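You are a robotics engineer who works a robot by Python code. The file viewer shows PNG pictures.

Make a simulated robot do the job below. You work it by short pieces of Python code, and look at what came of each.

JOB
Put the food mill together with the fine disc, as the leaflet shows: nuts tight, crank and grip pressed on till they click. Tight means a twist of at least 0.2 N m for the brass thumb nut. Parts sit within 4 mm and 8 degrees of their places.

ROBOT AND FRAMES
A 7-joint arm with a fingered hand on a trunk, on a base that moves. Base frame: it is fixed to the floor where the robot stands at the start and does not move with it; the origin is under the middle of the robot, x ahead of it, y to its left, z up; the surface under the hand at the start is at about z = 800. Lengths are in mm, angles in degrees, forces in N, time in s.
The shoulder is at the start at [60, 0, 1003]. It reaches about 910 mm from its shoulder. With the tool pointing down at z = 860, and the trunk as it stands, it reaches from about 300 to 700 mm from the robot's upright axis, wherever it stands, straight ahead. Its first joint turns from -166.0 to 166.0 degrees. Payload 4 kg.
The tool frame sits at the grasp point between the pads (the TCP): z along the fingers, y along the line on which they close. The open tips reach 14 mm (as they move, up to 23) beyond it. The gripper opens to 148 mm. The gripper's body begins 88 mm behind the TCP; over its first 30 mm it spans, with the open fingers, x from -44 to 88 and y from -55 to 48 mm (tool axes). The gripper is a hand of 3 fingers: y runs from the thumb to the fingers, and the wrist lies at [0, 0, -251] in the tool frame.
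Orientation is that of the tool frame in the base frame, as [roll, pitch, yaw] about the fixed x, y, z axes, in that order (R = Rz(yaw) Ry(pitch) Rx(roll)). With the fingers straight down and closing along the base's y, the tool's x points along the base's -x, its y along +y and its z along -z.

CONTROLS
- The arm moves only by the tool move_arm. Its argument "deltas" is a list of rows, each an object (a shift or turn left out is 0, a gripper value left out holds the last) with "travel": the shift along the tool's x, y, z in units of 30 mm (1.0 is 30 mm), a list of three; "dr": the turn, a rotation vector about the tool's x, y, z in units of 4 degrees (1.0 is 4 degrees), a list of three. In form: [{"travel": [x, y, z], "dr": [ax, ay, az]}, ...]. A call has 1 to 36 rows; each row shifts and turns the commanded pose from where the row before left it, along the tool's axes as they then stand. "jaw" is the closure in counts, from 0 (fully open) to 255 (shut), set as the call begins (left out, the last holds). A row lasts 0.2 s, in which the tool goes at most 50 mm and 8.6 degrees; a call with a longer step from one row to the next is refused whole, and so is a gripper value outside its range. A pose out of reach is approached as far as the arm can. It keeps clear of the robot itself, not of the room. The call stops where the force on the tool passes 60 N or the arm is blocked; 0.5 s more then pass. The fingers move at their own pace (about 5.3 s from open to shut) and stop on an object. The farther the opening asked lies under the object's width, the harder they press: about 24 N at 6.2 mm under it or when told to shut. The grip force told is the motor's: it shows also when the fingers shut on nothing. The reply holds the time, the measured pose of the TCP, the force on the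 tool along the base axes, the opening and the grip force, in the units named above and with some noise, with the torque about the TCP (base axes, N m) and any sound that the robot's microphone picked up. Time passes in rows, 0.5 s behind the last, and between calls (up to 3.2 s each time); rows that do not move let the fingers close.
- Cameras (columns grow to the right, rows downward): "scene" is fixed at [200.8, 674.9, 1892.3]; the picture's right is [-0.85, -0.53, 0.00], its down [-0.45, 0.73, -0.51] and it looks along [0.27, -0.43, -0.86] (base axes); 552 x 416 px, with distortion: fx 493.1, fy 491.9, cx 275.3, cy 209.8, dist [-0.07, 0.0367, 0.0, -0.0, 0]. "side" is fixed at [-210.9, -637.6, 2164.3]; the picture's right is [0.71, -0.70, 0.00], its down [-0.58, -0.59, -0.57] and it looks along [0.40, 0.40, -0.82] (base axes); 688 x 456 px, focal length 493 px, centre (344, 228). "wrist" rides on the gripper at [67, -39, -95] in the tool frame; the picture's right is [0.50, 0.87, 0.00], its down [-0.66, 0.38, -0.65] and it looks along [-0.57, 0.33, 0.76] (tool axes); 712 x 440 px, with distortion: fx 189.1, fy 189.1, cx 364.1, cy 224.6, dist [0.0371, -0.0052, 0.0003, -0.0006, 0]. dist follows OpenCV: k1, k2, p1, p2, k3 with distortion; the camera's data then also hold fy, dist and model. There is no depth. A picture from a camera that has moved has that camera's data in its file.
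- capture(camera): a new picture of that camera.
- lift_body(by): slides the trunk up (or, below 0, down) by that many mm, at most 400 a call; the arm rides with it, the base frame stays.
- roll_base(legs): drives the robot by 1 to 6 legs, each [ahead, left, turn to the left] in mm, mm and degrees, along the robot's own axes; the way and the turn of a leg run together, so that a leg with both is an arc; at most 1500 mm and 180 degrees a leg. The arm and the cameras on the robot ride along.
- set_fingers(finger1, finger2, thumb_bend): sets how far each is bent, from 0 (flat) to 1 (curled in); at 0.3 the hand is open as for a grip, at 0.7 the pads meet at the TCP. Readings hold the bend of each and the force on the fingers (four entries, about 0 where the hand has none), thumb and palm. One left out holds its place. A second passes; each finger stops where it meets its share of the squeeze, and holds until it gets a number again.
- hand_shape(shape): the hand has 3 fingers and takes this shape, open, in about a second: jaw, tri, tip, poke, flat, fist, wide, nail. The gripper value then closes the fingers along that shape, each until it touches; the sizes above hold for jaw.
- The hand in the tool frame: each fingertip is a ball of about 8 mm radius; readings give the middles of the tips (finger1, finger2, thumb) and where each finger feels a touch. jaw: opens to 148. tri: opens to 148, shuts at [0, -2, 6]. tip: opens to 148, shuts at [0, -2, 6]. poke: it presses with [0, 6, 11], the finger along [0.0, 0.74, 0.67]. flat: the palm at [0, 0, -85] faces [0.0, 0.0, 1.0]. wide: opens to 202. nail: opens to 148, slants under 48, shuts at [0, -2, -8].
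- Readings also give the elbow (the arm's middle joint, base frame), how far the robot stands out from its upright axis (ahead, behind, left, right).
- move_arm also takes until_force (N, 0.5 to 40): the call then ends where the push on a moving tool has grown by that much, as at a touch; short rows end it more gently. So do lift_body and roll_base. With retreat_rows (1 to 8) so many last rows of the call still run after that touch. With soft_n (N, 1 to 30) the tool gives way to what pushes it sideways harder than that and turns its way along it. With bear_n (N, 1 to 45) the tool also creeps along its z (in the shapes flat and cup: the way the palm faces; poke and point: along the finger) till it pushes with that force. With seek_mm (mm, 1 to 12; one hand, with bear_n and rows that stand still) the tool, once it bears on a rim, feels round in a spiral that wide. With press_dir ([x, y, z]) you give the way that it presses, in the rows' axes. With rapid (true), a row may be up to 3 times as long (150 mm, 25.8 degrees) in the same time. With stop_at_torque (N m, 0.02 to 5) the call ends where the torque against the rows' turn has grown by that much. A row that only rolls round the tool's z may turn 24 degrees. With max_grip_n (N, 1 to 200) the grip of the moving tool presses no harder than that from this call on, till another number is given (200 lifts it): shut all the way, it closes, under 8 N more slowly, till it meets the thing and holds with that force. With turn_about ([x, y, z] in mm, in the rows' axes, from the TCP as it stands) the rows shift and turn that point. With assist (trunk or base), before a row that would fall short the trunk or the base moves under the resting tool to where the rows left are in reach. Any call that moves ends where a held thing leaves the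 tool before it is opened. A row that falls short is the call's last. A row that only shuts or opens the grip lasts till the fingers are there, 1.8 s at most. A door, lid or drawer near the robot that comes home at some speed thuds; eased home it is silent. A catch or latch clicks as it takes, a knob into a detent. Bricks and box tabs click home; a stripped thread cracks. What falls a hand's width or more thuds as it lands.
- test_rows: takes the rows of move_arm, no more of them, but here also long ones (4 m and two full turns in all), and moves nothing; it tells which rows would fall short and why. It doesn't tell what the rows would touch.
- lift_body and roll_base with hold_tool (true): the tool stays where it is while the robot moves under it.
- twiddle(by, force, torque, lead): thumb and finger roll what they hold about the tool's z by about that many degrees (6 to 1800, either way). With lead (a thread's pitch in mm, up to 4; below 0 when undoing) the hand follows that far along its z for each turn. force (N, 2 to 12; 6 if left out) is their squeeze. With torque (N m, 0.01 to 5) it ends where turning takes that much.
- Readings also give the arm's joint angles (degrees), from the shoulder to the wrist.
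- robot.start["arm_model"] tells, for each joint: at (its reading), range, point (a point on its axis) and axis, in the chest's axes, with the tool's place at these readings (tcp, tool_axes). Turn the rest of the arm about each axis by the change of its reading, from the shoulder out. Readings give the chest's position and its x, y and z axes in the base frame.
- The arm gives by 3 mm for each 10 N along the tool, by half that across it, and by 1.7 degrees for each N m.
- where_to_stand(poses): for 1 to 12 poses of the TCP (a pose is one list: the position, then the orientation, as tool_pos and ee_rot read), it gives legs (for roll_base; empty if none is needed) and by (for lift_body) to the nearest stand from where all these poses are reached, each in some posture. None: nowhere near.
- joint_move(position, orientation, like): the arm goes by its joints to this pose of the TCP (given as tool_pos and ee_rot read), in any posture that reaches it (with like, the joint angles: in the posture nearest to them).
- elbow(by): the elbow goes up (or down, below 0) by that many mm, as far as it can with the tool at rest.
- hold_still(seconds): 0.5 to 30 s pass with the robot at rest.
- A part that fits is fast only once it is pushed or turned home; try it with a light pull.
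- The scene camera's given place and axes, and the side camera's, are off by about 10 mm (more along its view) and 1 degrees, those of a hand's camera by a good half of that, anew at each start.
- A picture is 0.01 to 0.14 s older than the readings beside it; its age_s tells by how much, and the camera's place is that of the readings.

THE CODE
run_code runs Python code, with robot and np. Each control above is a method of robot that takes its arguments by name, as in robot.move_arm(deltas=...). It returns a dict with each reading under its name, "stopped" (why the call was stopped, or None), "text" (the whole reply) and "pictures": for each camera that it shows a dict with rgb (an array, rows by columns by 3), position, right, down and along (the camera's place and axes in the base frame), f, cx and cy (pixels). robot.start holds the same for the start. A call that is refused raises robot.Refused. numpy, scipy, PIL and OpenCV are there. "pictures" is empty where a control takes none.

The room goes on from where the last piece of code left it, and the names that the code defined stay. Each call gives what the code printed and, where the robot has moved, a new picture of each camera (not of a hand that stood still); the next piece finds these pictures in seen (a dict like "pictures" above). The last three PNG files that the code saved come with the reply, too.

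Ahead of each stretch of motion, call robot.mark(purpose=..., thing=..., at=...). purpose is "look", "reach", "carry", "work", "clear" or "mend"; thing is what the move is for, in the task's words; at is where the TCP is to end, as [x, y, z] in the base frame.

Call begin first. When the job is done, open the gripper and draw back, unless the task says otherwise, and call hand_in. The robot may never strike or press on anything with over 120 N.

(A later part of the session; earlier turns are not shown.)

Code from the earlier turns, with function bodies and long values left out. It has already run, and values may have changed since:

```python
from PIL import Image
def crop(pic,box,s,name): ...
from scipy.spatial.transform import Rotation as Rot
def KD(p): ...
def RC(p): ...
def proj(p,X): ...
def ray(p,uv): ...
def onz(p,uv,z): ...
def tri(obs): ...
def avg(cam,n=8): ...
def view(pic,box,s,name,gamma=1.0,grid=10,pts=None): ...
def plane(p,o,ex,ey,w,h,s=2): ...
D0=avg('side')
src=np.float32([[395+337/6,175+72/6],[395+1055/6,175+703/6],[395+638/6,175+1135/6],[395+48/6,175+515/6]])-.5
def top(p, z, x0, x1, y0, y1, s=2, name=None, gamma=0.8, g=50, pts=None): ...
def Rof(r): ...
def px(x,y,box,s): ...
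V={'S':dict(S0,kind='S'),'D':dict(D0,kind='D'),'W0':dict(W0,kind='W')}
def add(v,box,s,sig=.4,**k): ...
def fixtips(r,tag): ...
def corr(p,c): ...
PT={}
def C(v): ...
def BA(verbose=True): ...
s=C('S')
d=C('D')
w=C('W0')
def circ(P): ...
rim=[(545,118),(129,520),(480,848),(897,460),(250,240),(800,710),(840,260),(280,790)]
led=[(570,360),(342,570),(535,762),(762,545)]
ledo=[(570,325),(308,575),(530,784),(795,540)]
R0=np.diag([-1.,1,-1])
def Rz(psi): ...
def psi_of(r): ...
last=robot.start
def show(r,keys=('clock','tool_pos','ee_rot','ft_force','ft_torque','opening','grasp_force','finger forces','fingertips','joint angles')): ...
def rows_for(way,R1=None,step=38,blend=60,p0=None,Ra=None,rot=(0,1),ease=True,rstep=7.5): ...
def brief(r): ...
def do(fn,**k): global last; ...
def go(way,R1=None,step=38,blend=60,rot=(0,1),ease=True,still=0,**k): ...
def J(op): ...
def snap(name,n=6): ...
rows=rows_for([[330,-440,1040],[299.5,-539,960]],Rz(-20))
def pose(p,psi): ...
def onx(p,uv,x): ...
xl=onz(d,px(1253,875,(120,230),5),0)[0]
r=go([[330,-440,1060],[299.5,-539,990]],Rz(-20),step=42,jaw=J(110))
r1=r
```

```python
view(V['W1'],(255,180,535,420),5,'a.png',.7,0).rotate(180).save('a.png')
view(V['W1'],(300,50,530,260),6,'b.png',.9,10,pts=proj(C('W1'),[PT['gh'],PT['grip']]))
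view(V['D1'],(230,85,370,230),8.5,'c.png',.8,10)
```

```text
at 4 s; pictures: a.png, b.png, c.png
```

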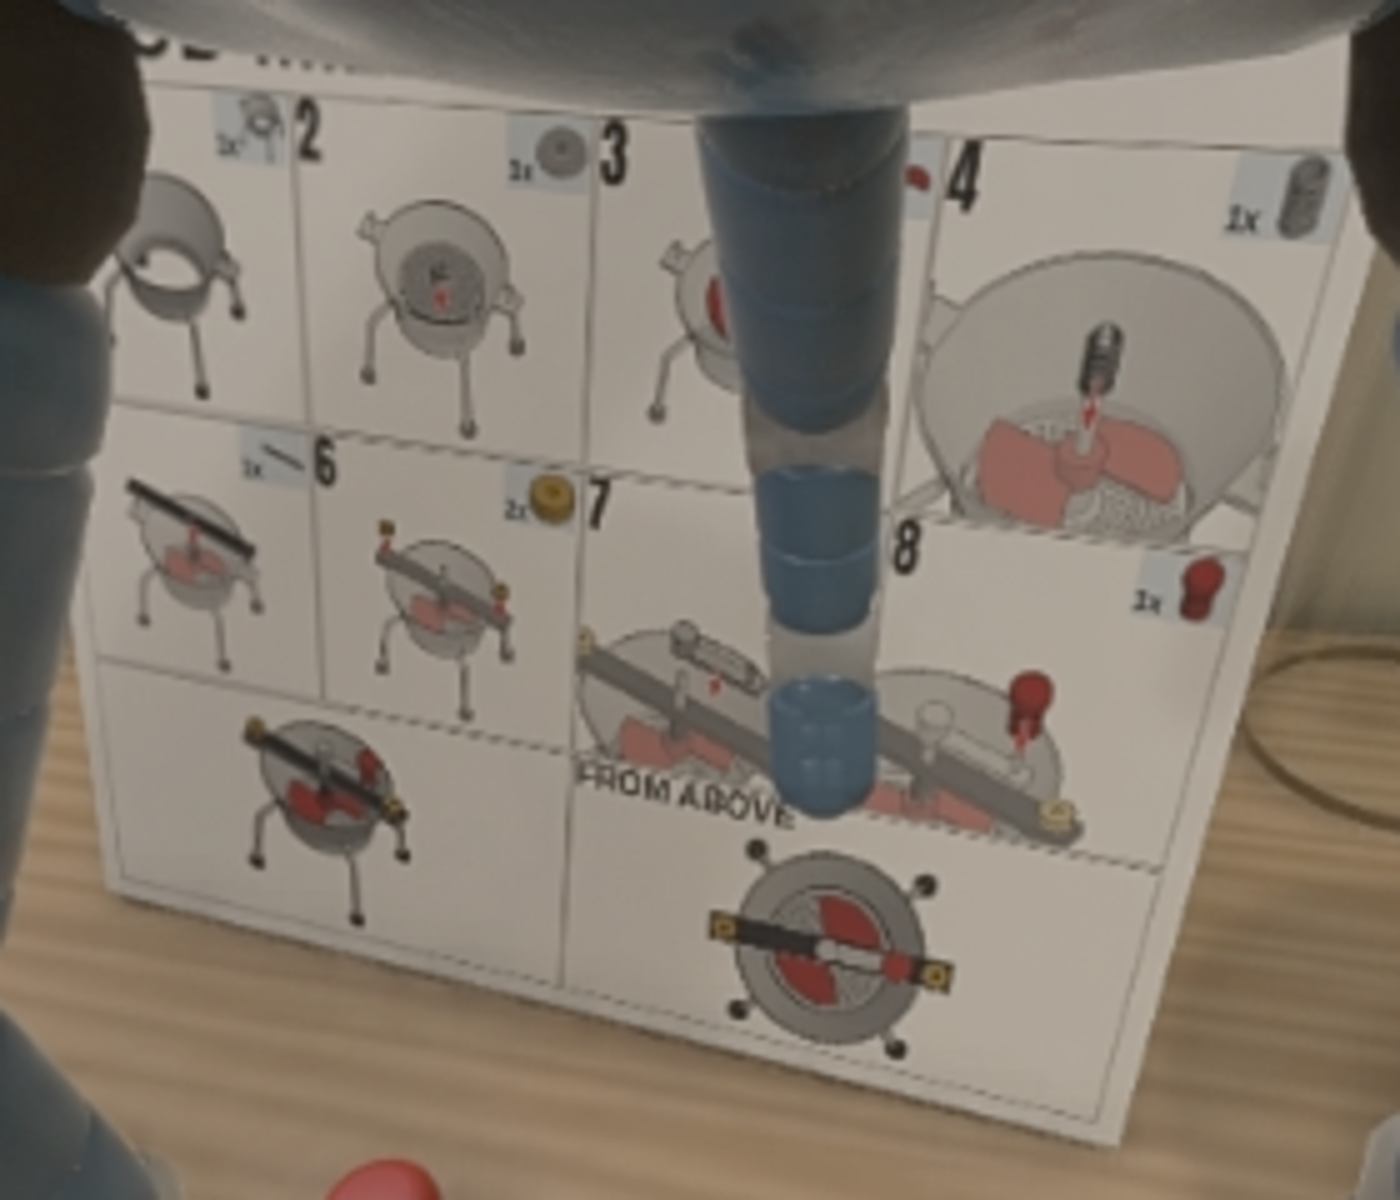

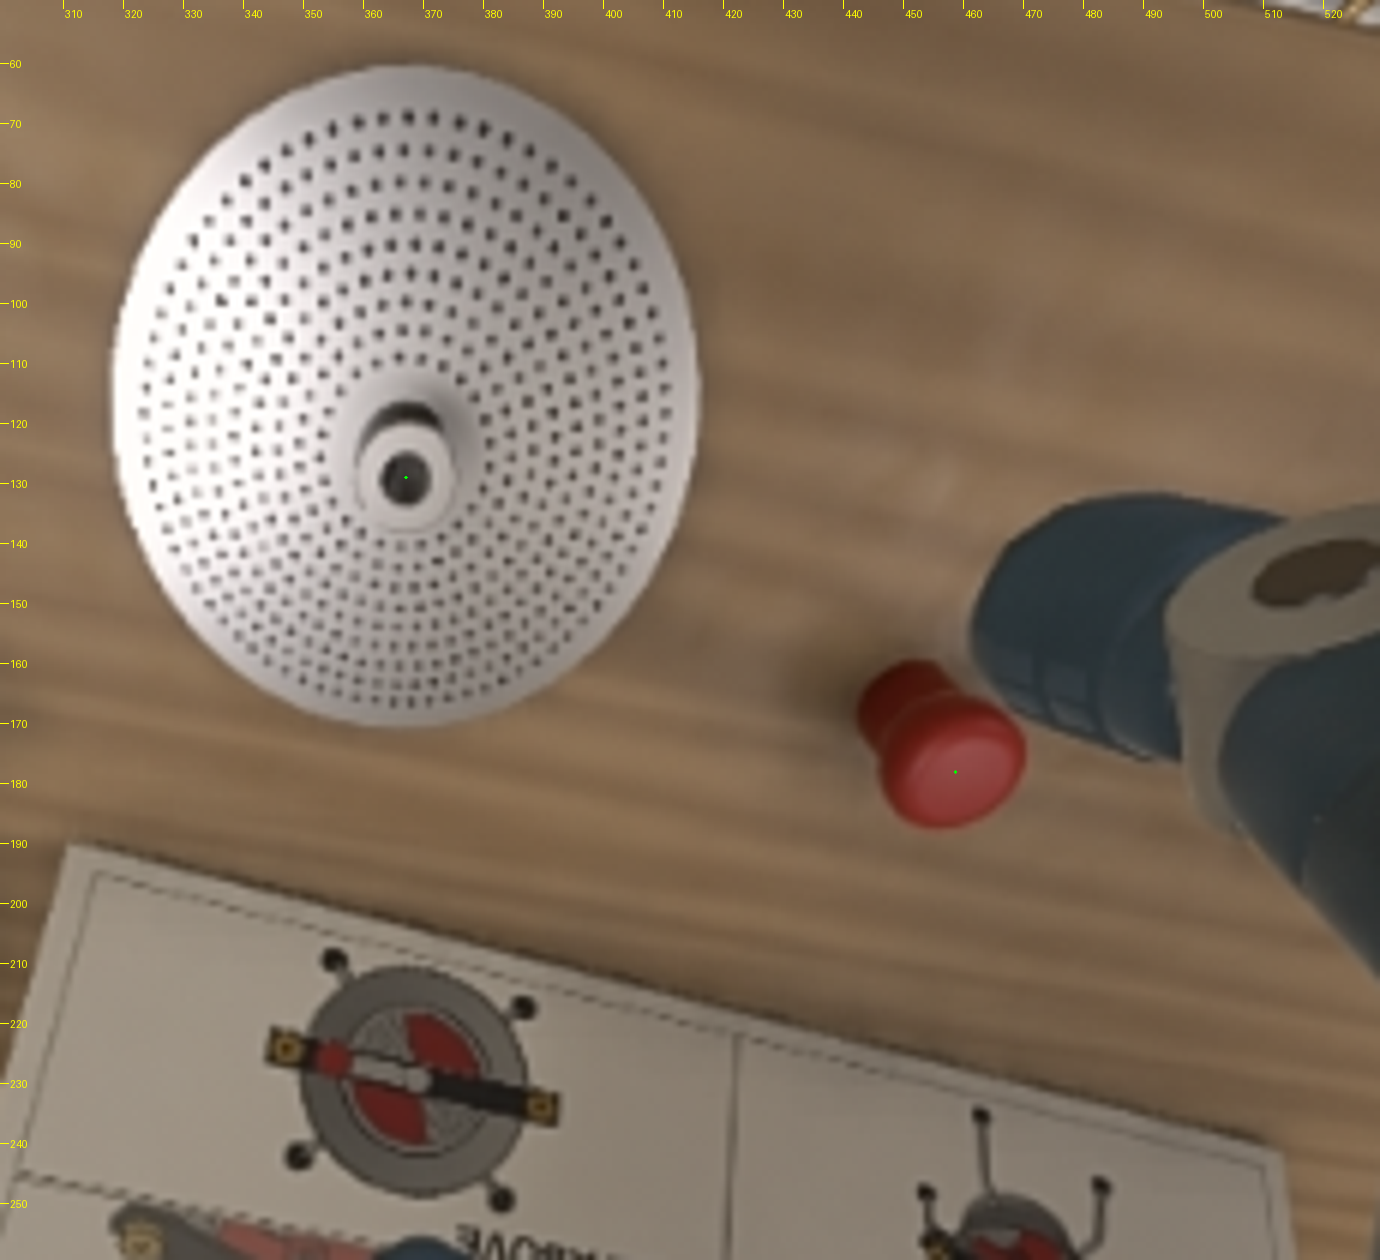

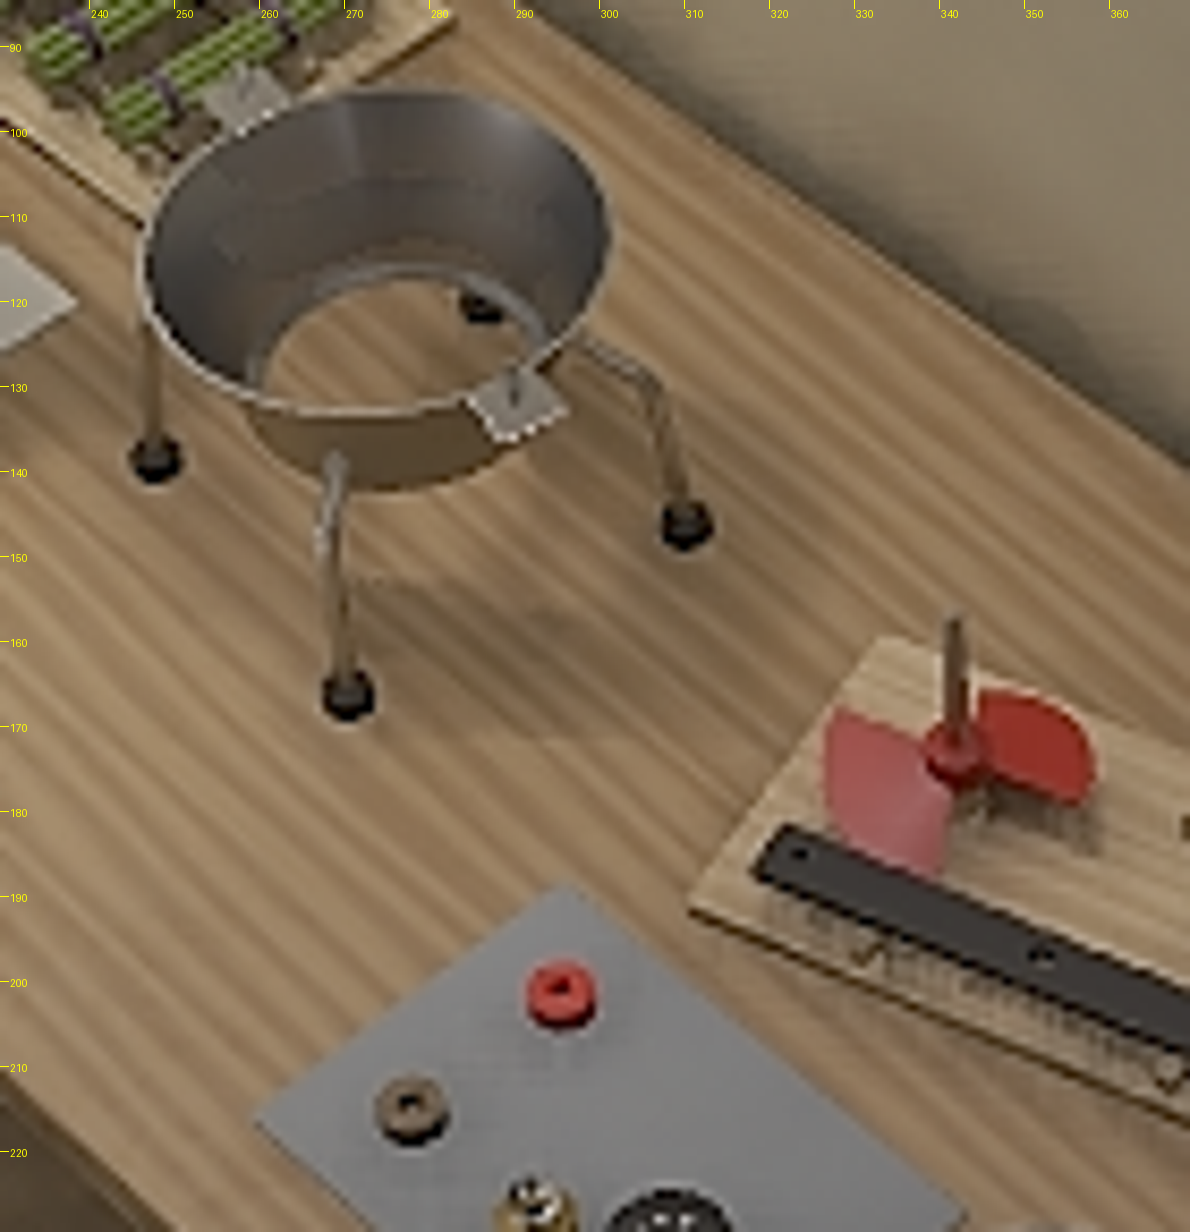

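```python
add('W1',(300,50),6,gh=(405,478),grip=(959,779),lf1=(68,841),lf2=(1284,1153))
add('S',(290,0),6,.7,lf1=(842,397))
add('D',(395,175),6,.6,lf1=(638,1135),lf2=(48,515))
add('D1',(230,85),8.5,e1a=(569,407),e1b=(505,442),ft1=(348,694))
BA(['gh','grip','st1','e1a','e1b','mA'])
w=C('W1');b=(300,50)
for z in (801,803,805): print(z,circ([onz(w,px(x,y,b,6),z) for x,y in [(408,64),(111,385),(402,728),(701,390)]]))
print('hub',circ([onz(w,px(x,y,b,6),PT['gh'][2]) for x,y in [(406,421),(356,478),(405,533),(456,478)]]),circ([onz(w,px(x,y,b,6),PT['gh'][2]) for x,y in [(406,450),(380,478),(405,506),(431,478)]]))
robot.mark(purpose='reach',thing='fine disc',at=[299.5,-539,819])
g=PT['gh']
r=go([[g[0],g[1],850]],Rz(-20),step=28,jaw=J(42))
snap('W2'); r2=r
view(V['W2'],(0,0,712,440),2,'a.png',.8,50,pts=proj(C('W2'),[PT['gh'],PT['grip']]))
```

```text
cost 17.92095297021039 112
S [  0.25  -3.91 -20.99  -0.1   -0.41   1.18] [3.7  3.64 4.18 0.19 0.19 0.17]
D [-0.86 -0.25 -4.3   0.62  0.39 -0.5 ] [5.1  5.28 3.07 0.21 0.21 0.12]
W [-3.69  6.92  9.38 -0.08  0.28 -0.09] [1.37 1.31 1.37 0.23 0.25 0.13]
mA [426.2  28.1 802.2] [1.9 1.8 1.3] S:0.4 D:0.1 W0:0.3
e1a [522.4 351.7 947. ] [2.  2.3 1.6] W0:0.2 S:0.2 D1:0.3
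e1b [492.2 356.2 946.9] [1.9 2.3 1.5] W0:0.2 S:0.2 D1:0.0
st1 [510.5 369.1 966.2] [1.9 2.4 1.7] W0:0.1 S:0.1
gh [ 299.4 -538.8  819. ] [1.6 1.4 2.3] S:0.3 D:0.2 W1:0.1
grip [ 337.  -399.4  838.3] [1.6 1.5 1.9] S:0.1 D:0.4 W1:0.2
801 (array([ 299.28, -538.62]), np.float64(65.32), np.float64(0.22))
803 (array([ 298.8 , -538.72]), np.float64(64.86), np.float64(0.22))
805 (array([ 298.33, -538.83]), np.float64(64.4), np.float64(0.22))
hub (array([ 299.49, -538.6 ]), np.float64(10.82), np.float64(0.09)) (array([ 299.44, -538.72]), np.float64(5.46), np.float64(0.01))
t 5.8 pos [300.9, -541.3, 849.2] rot [-179.9, -0.2, 160.0] F [-0.2, 0.6, -0.3] T [-0.02, -0.02, 0.0] open 41.8 g 0.0 ff [0.0, 0.0, 0.0, 0.0, 0.0, 0.0] stop None
    fingertips: [[23.9, 13.3, 4.9], [-23.5, 14.2, 4.0], [1.0, -29.8, 5.0]] | joint angles: [49.9, 53.3, -32.2, 63.2, 26.8, 70.3, -150.1] | joints allow a turn about the tool's z of: [340.0, -50.0]
at 6 s; pictures: scene, wrist, side, a.png
```

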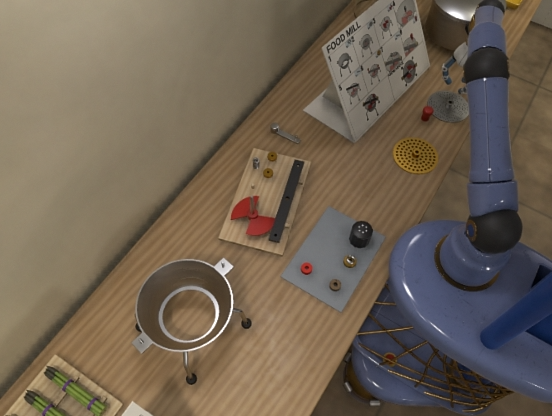

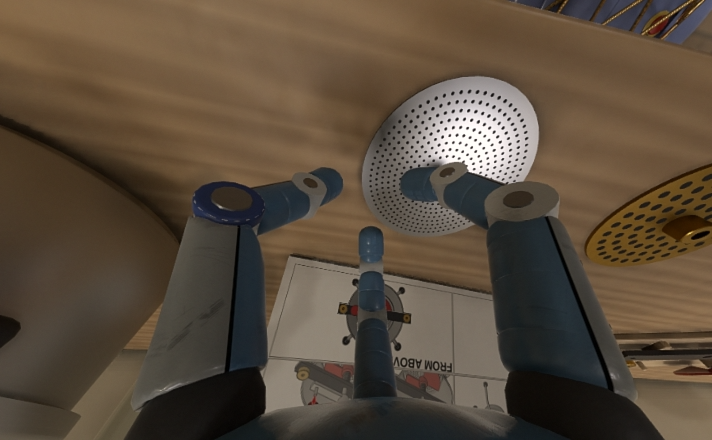

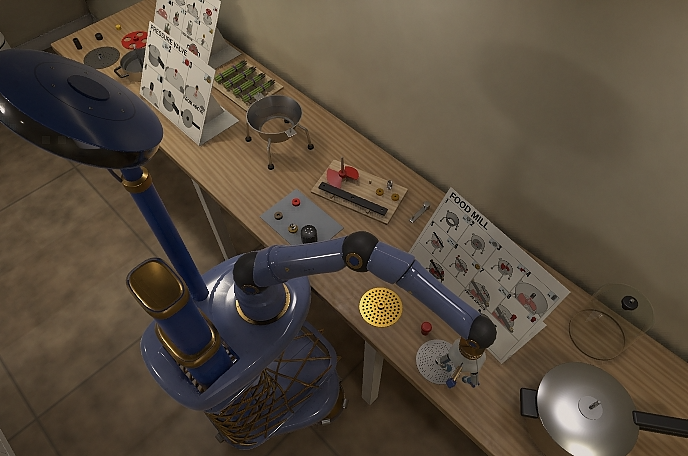

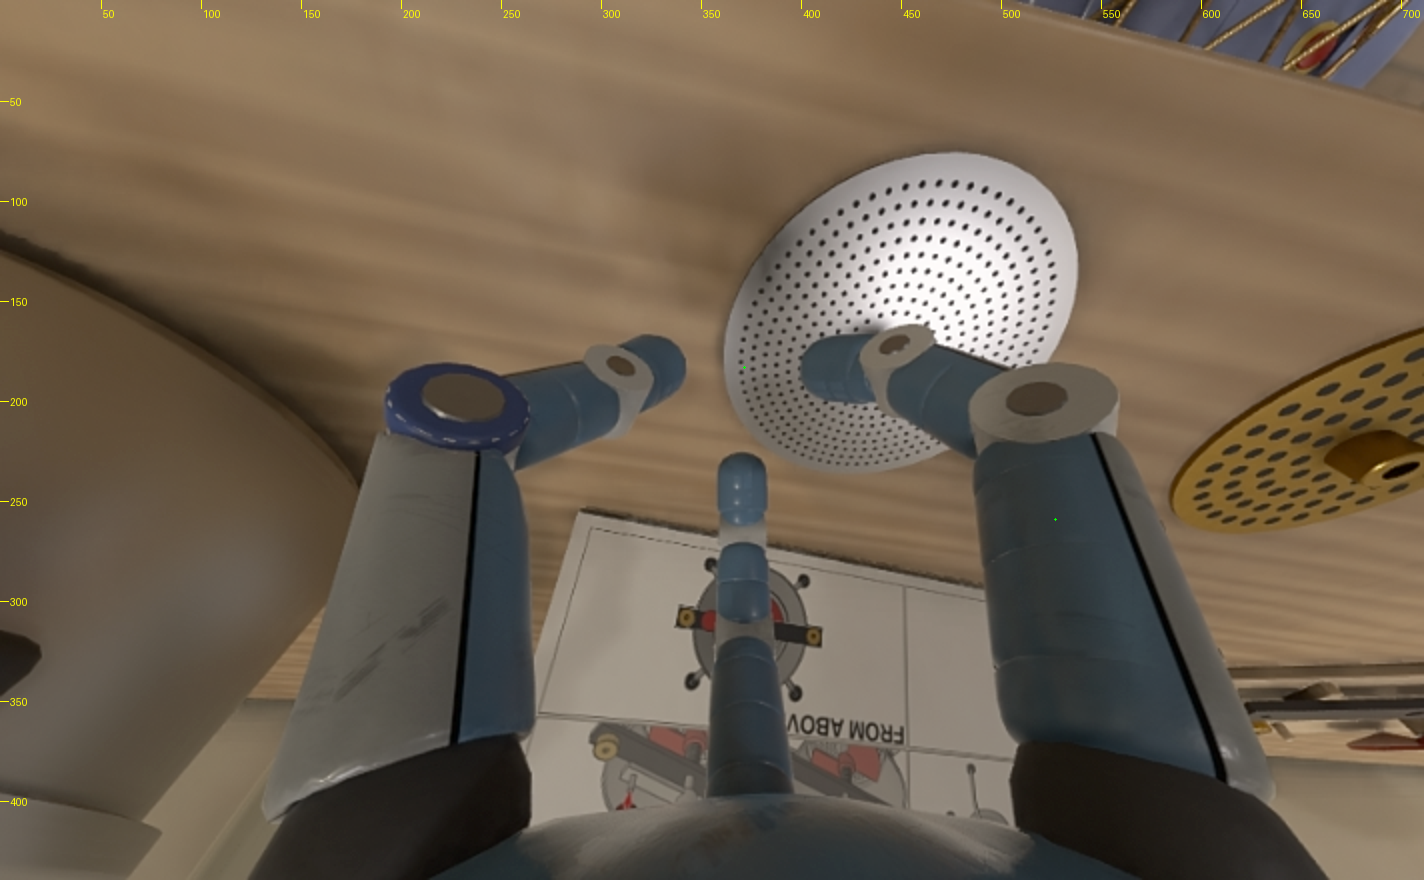

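```python
V['S2']=dict(avg('scene'),kind='S'); V['D2']=dict(avg('side'),kind='D'); snap('W2')
w=C('W2');b=(0,0)
print(w['position'],V['W2']['position'],r2['pictures']['wrist']['position'] if 'wrist' in r2['pictures'] else None)
print(circ([onz(w,px(x,y,b,2),803) for x,y in [(950,152),(724,355),(850,473),(1078,265)]]))
def diff(a,b,name):
    Image.fromarray(np.clip(np.abs(a['rgb'].astype(int)-b['rgb'])*3,0,255).astype(np.uint8)).resize((a['rgb'].shape[1]*2,a['rgb'].shape[0]*2)).save(name)
diff(V['D2'],V['D1'],'b.png')
view(V['D2'],(400,310,510,410),10,'c.png',.7)
view(V['W2'],(270,60,560,280),5,'a.png',.8)
```

```text
[ 234.84 -555.63  942.4 ] [ 223. -554.  945.] None
(array([ 294.44, -482.48]), np.float64(63.86), np.float64(0.22))
at 6 s; pictures: b.png, c.png, a.png
```

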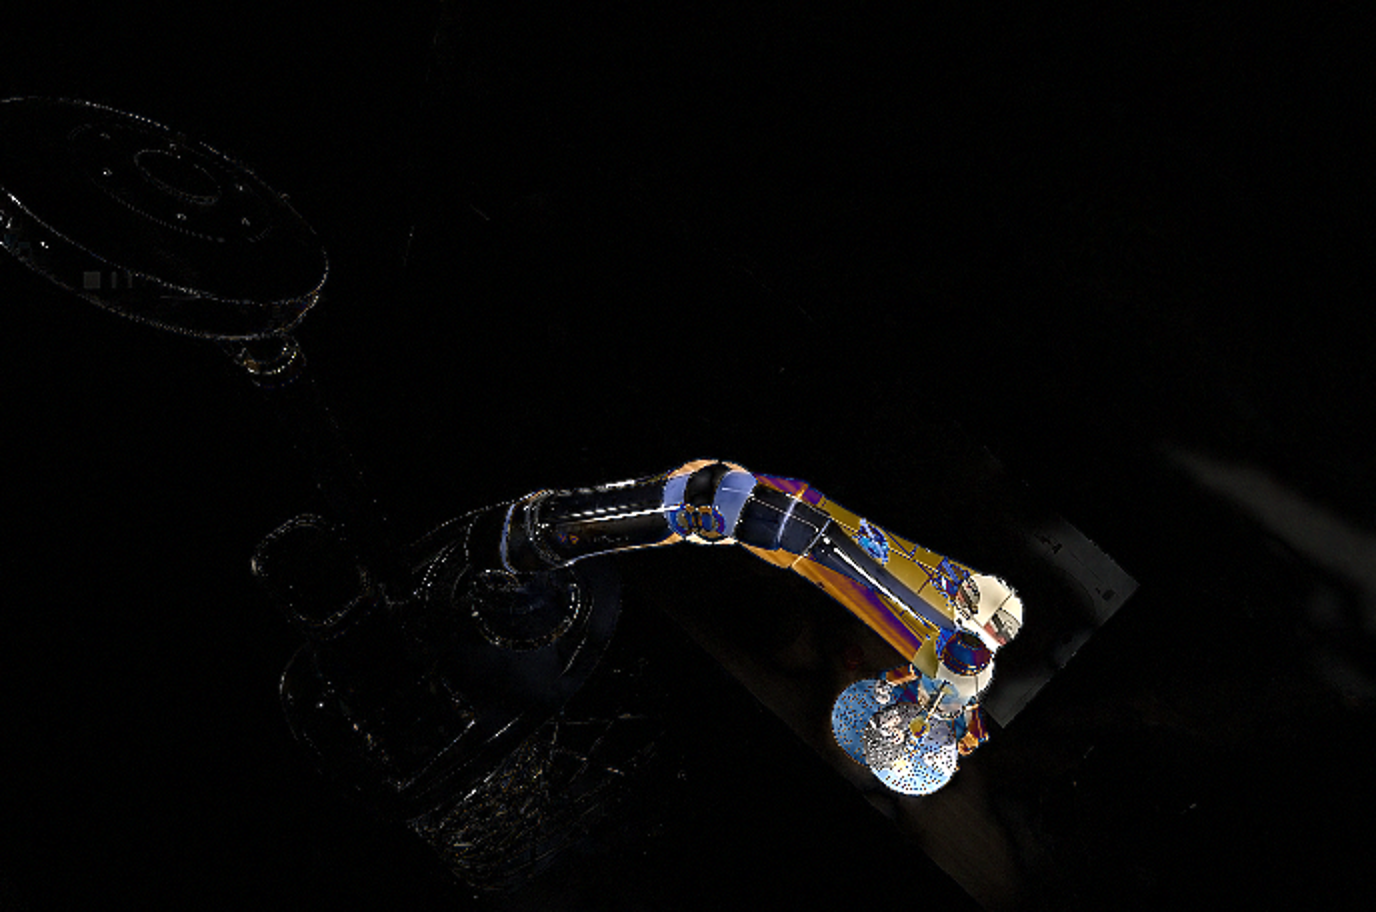

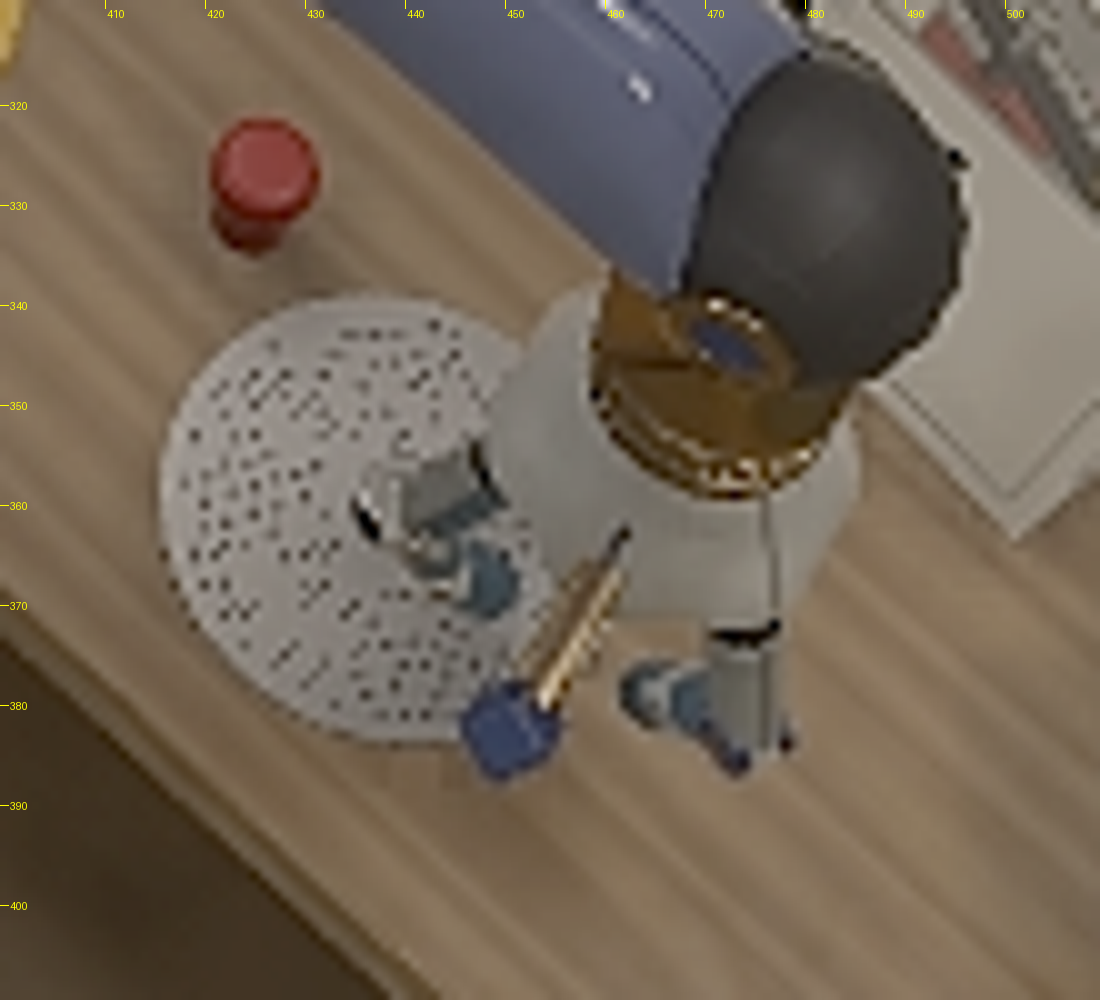

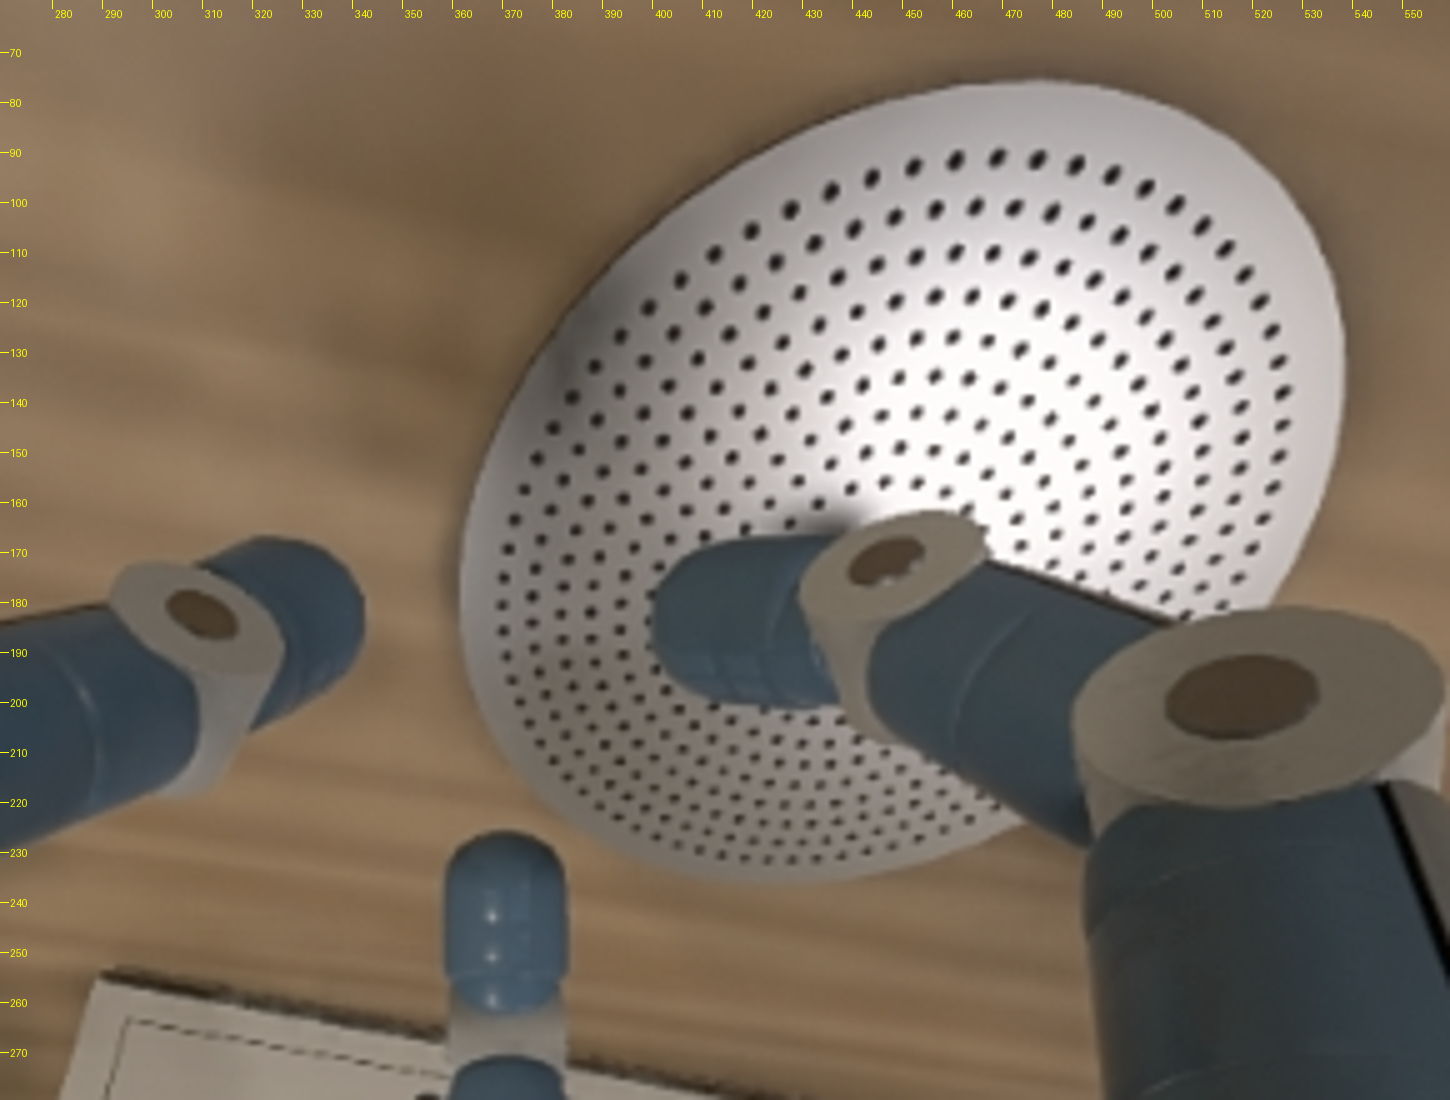

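```python
fixtips(r2,'2'); fixtips(r1,'1')
add('W2',(270,60),5,.6,lf1=(98,979)); add('W2',(270,60),5,1.2,f2_2=(507,893),f1_2=(730,620),th_2=(289,613))
add('D2',(400,310),10,.7,f1_2=(487,585),th_2=(650,693))
add('W1',(0,0),2,1.2,f2_1=(741,534))
BA(['gh','grip','st1','mA','lf1'])
w=C('W2');d=C('D2')
for z in (801,802,803):
    print(z,circ([onz(w,px(x,y,(270,60),5),z) for x,y in [(1040,80),(460,590),(775,884),(1346,365),(700,182)]]),circ([onz(d,px(x,y,(400,310),10),z) for x,y in [(360,295),(159,495),(405,743),(520,345),(230,665)]]))
cmd=[np.array([299.5,-539,990])+np.array([g[0],g[1],850])-np.array(r1['tool_pos']),Rz(-20)@Rof(r1).T@Rz(-20)]
print(cmd[0],Rot.from_matrix(cmd[1]).as_euler('xyz',degrees=True))
```

```text
cost 26.247110156847157 126
S [  1.14  -5.8  -22.54   0.05  -0.33   1.21] [3.58 3.52 4.11 0.18 0.18 0.17]
D [ 2.25  2.77 -3.59  0.49  0.53 -0.51] [5.05 5.21 2.8  0.2  0.21 0.11]
W [-5.28  6.03 10.23  0.05 -0.04 -0.22] [0.95 0.92 1.27 0.21 0.24 0.12]
mA [426.2  29.6 802.3] [1.7 1.5 1.2] S:0.3 D:0.1 W0:0.3
st1 [510.2 370.6 966.9] [1.9 2.3 1.6] W0:0.1 S:0.1
gh [ 299.9 -538.   817.6] [1.3 1.  2.1] S:0.2 D:0.3 W1:0.1
grip [ 337.4 -398.2  837.2] [1.4 1.2 1.8] S:0.1 D:0.5 W1:0.2
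lf1 [ 412.6 -612.6  801.5] [2.  1.3 2.1] W1:0.9 S:0.3 D:0.0 W2:1.3
801 (array([ 295.35, -482.81]), np.float64(64.78), np.float64(0.31)) (array([ 295.83, -483.83]), np.float64(64.81), np.float64(0.22))
802 (array([ 294.92, -483.35]), np.float64(64.32), np.float64(0.31)) (array([ 295.45, -483.94]), np.float64(64.76), np.float64(0.22))
803 (array([ 294.49, -483.88]), np.float64(63.86), np.float64(0.31)) (array([ 295.08, -484.06]), np.float64(64.71), np.float64(0.22))
[ 300.44 -540.44  848.3 ] [-179.7   -0.2  159.9]
at 6 s; pictures: none, as the robot has not moved
```

```python
def sync():
    cmd[0]=np.array(last['tool_pos'],float); cmd[1]=Rof(last)
def go(way,R1=None,step=38,blend=60,rot=(0,1),ease=True,still=0,rstep=7.5,**k):
    rows=rows_for(way,R1,step,blend,p0=cmd[0],Ra=cmd[1],rot=rot,ease=ease,rstep=rstep)+[{}]*still
    r=do(robot.move_arm,deltas=rows,**k)
    if r['stopped'] or any(x in k for x in('bear_n','soft_n')): sync()
    else:
        cmd[0]=np.array(way[-1],float)
        if R1 is not None: cmd[1]=R1
    return r
def test(way,R1=None,step=38,blend=60,rot=(0,1)):
    rows=rows_for(way,R1,step,blend,p0=cmd[0],Ra=cmd[1],rot=rot); print(len(rows),robot.test_rows(deltas=rows)['text'])
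robot.mark(purpose='reach',thing='fine disc',at=[295.3,-483.3,816.5])
r=go([[295.3,-483.3,848],[295.3,-483.3,817]],Rz(-20),step=18,blend=16)
snap('W3'); r3=r
view(V['W3'],(240,80,520,290),5,'a.png',.8,pts=proj(C('W3'),[[295.3,-483.3,817.6]]))
```

```text
t 7.5 pos [294.3, -484.7, 818.1] rot [-179.9, -0.2, 160.0] F [-0.2, -0.1, 1.6] T [0.01, -0.04, 0.01] open 42.4 g 0.1 ff [0.0, 0.6, 0.0, 0.1, 0.7, 0.1] stop None
    fingertips: [[25.5, 13.7, 5.2], [-24.4, 15.1, 4.3], [-0.2, -28.1, 6.3]] | touch: [-, [-24.8, 12.3, 14.6], [-0.9, -31.0, 15.2]] | joint angles: [43.4, 46.6, -32.6, 83.2, 27.2, 58.2, -152.3] | joints allow a turn about the tool's z of: [340.0, -70.0]
at 8 s; pictures: scene, wrist, side, a.png
```

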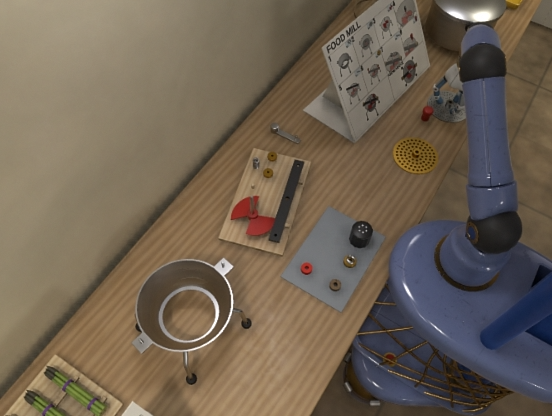

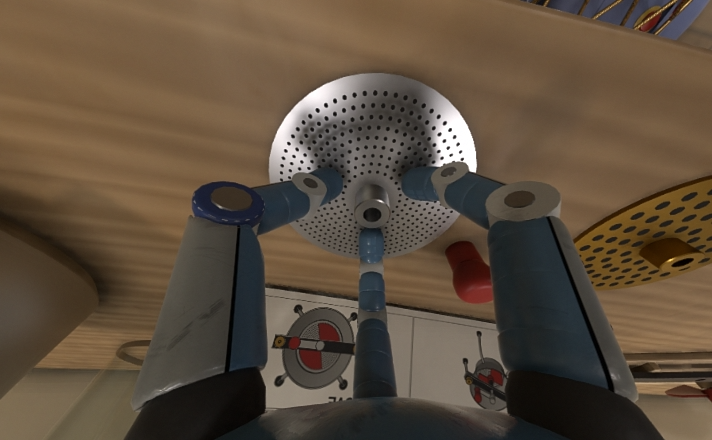

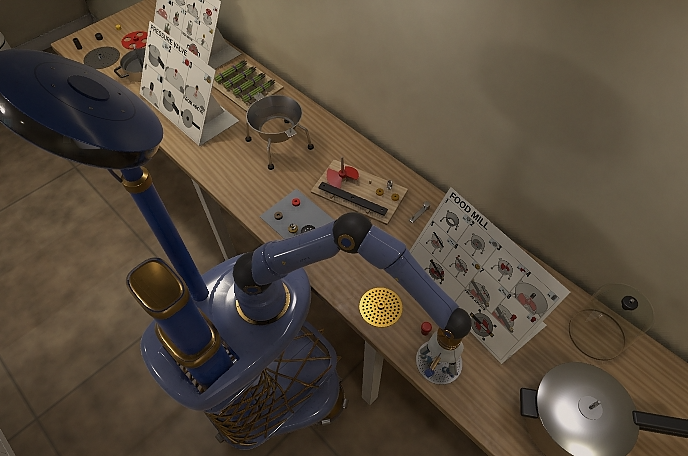

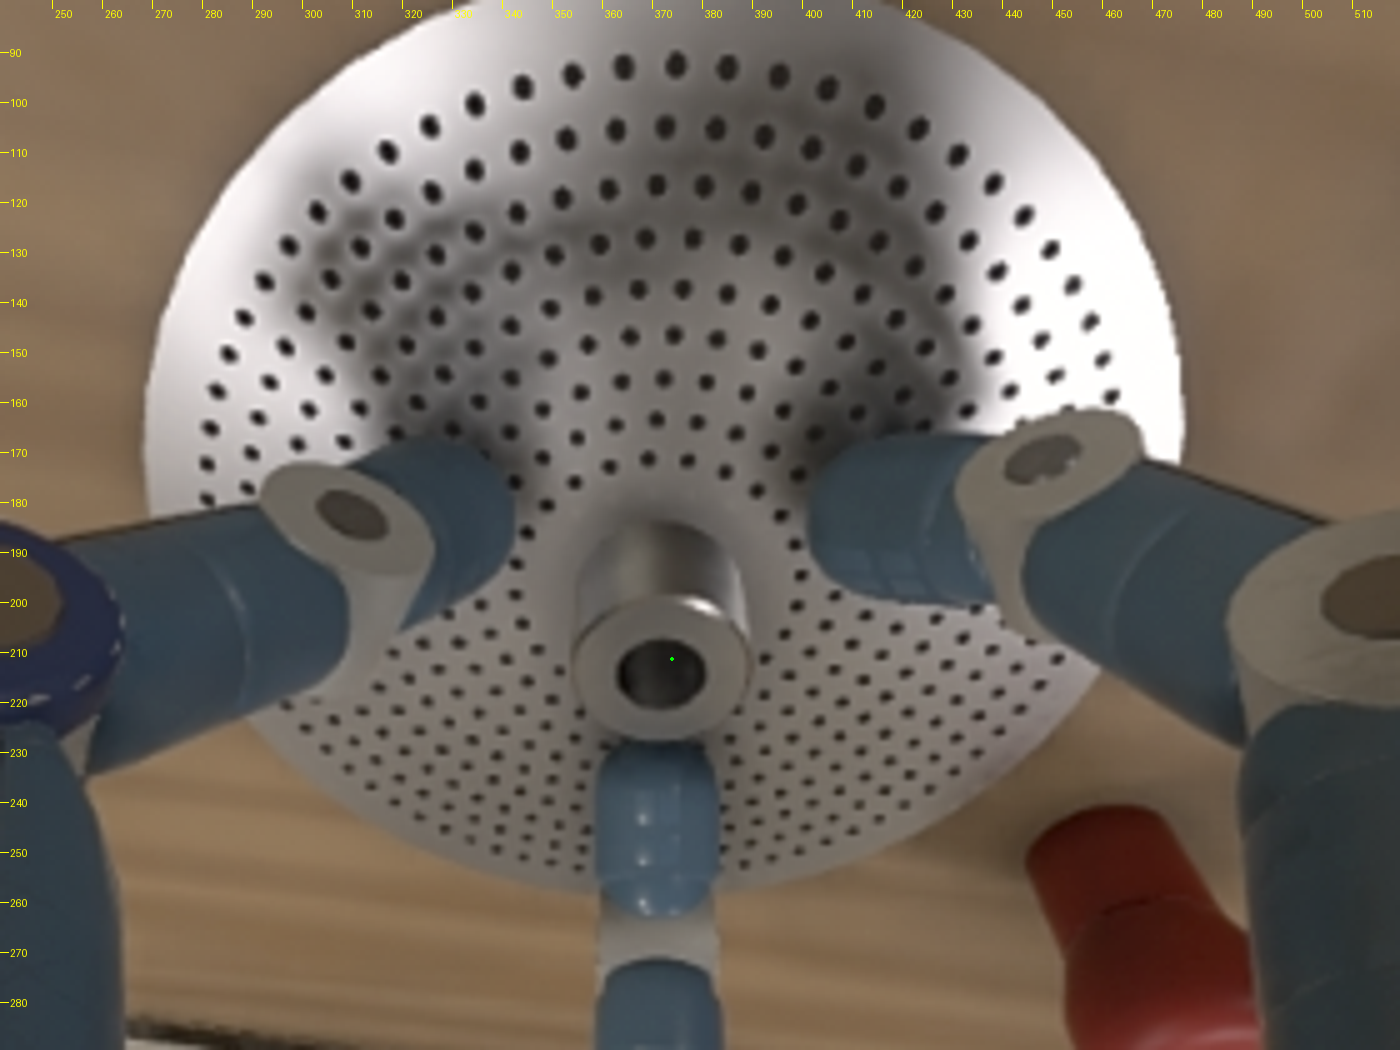

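```python
w=C('W3')
for z in (817.5,819,820): print(z,circ([onz(w,px(x,y,(240,80),5),z) for x,y in [(662,638),(615,675),(660,710),(707,675)]]))
robot.mark(purpose='reach',thing='fine disc',at=[296,-484.5,819])
r=go([[296.5,-483.5,818.2]],still=8,jaw=255,max_grip_n=16)
snap('W4'); r4=r
view(V['W4'],(240,60,520,290),4.5,'a.png',.8)
```

```text
817.5 (array([ 297.97, -484.08]), np.float64(5.57), np.float64(0.03))
819 (array([ 296.84, -484.36]), np.float64(5.48), np.float64(0.03))
820 (array([ 296.08, -484.55]), np.float64(5.42), np.float64(0.03))
t 9.8 pos [296.1, -484.1, 817.8] rot [-179.9, -0.2, 160.0] F [-0.2, 0.9, -0.4] T [0.0, 0.02, -0.02] open 17.9 g 11.6 ff [9.5, 8.8, 0.0, 0.0, 9.6, 0.0] stop None
    mean force: [0.23, 0.11, 0.32] | fingertips: [[14.7, 9.1, 5.2], [-13.6, 8.1, 4.7], [0.7, -13.6, 4.7]] | touch: [[11.3, 6.3, 4.3], [-10.1, 4.9, 4.9], [-0.2, -8.8, 4.6]] | joint angles: [43.3, 46.8, -32.5, 82.9, 27.2, 58.3, -152.0] | joints allow a turn about the tool's z of: [340.0, -70.0]
at 10 s; pictures: scene, wrist, side, a.png
```

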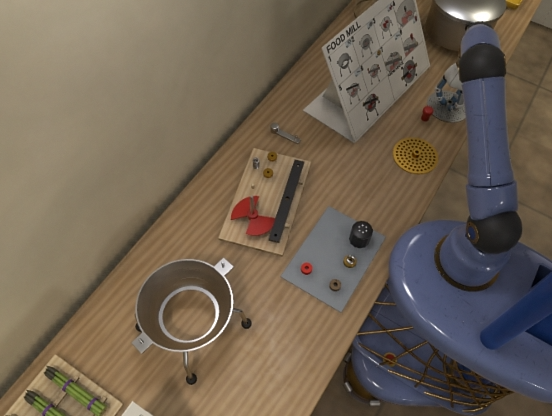

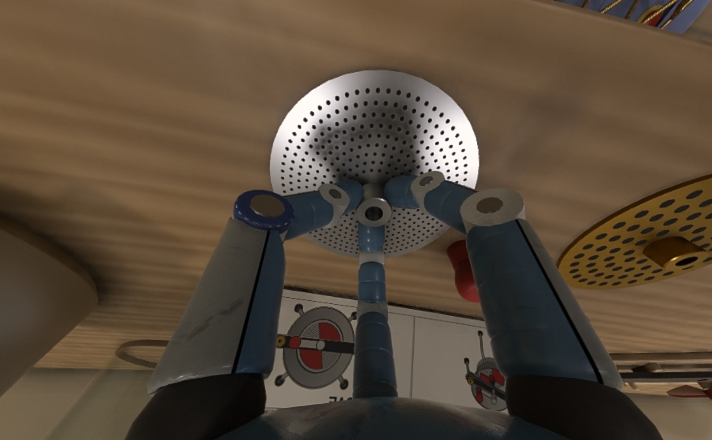

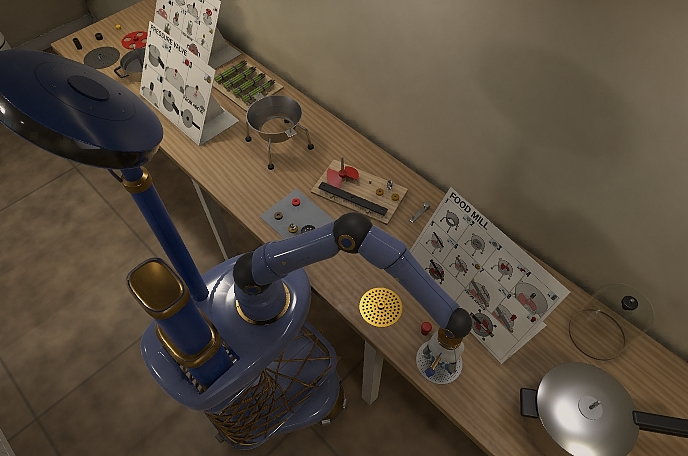

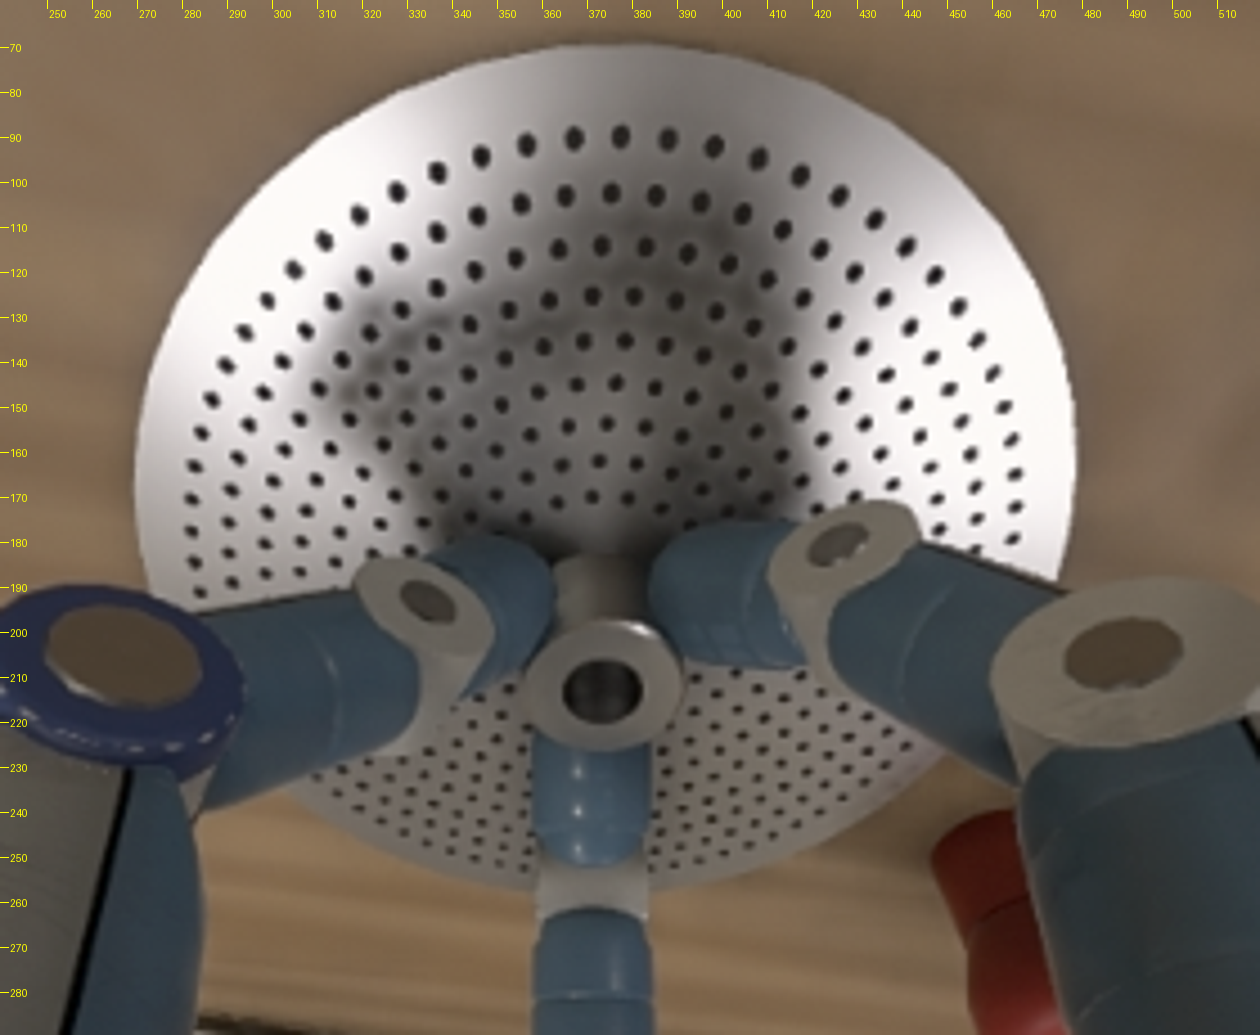

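```python
d=C('D')
for z in (1000,1030,1066): print('valve leaflet top corner',onz(d,px(877,350,(40,0),5),z),onz(d,px(548,105,(40,0),5),z))
print('bottom',onz(d,px(797,726,(40,0),5),800),onz(d,px(995,602,(40,0),5),800),onz(d,px(500,470,(40,0),5),800))
robot.mark(purpose='carry',thing='fine disc',at=[529.5,481,895])
r=do(robot.lift_body,by=130); sync()
print(r['chest position'],r['stands out'],r['robot x, y, heading'])
```

```text
valve leaflet top corner [ 495.1   765.35 1000.  ] [ 492.23 1205.19 1000.  ]
valve leaflet top corner [ 476.89  729.12 1030.  ] [ 474.09 1157.65 1030.  ]
valve leaflet top corner [ 455.04  685.65 1066.  ] [ 452.33 1100.59 1066.  ]
bottom [308.51 690.53 800.  ] [497.2  689.17 800.  ] [ 305.09 1106.21  800.  ]
t 11.9 pos [296.7, -484.1, 947.2] rot [-179.9, -0.2, 160.0] F [-0.6, -0.3, -0.9] T [-0.02, 0.0, -0.01] open 18.0 g 16.2 ff [13.4, 13.0, 0.0, 0.0, 13.9, 0.0] stop None
    fingertips: [[14.0, 9.2, 3.9], [-13.6, 8.1, 4.7], [1.2, -14.3, 5.3]] | touch: [[9.7, 6.1, 4.7], [-9.9, 4.5, 5.1], [-0.1, -8.7, 4.3]] | joint angles: [43.1, 46.8, -32.8, 82.9, 27.5, 58.4, -152.2]
[-0.0, -0.9, 1132.0] [357.0, 285.0, 323.0, 544.0] [1.3, 1.9, 0.0]
at 12 s; pictures: scene, wrist, side
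```

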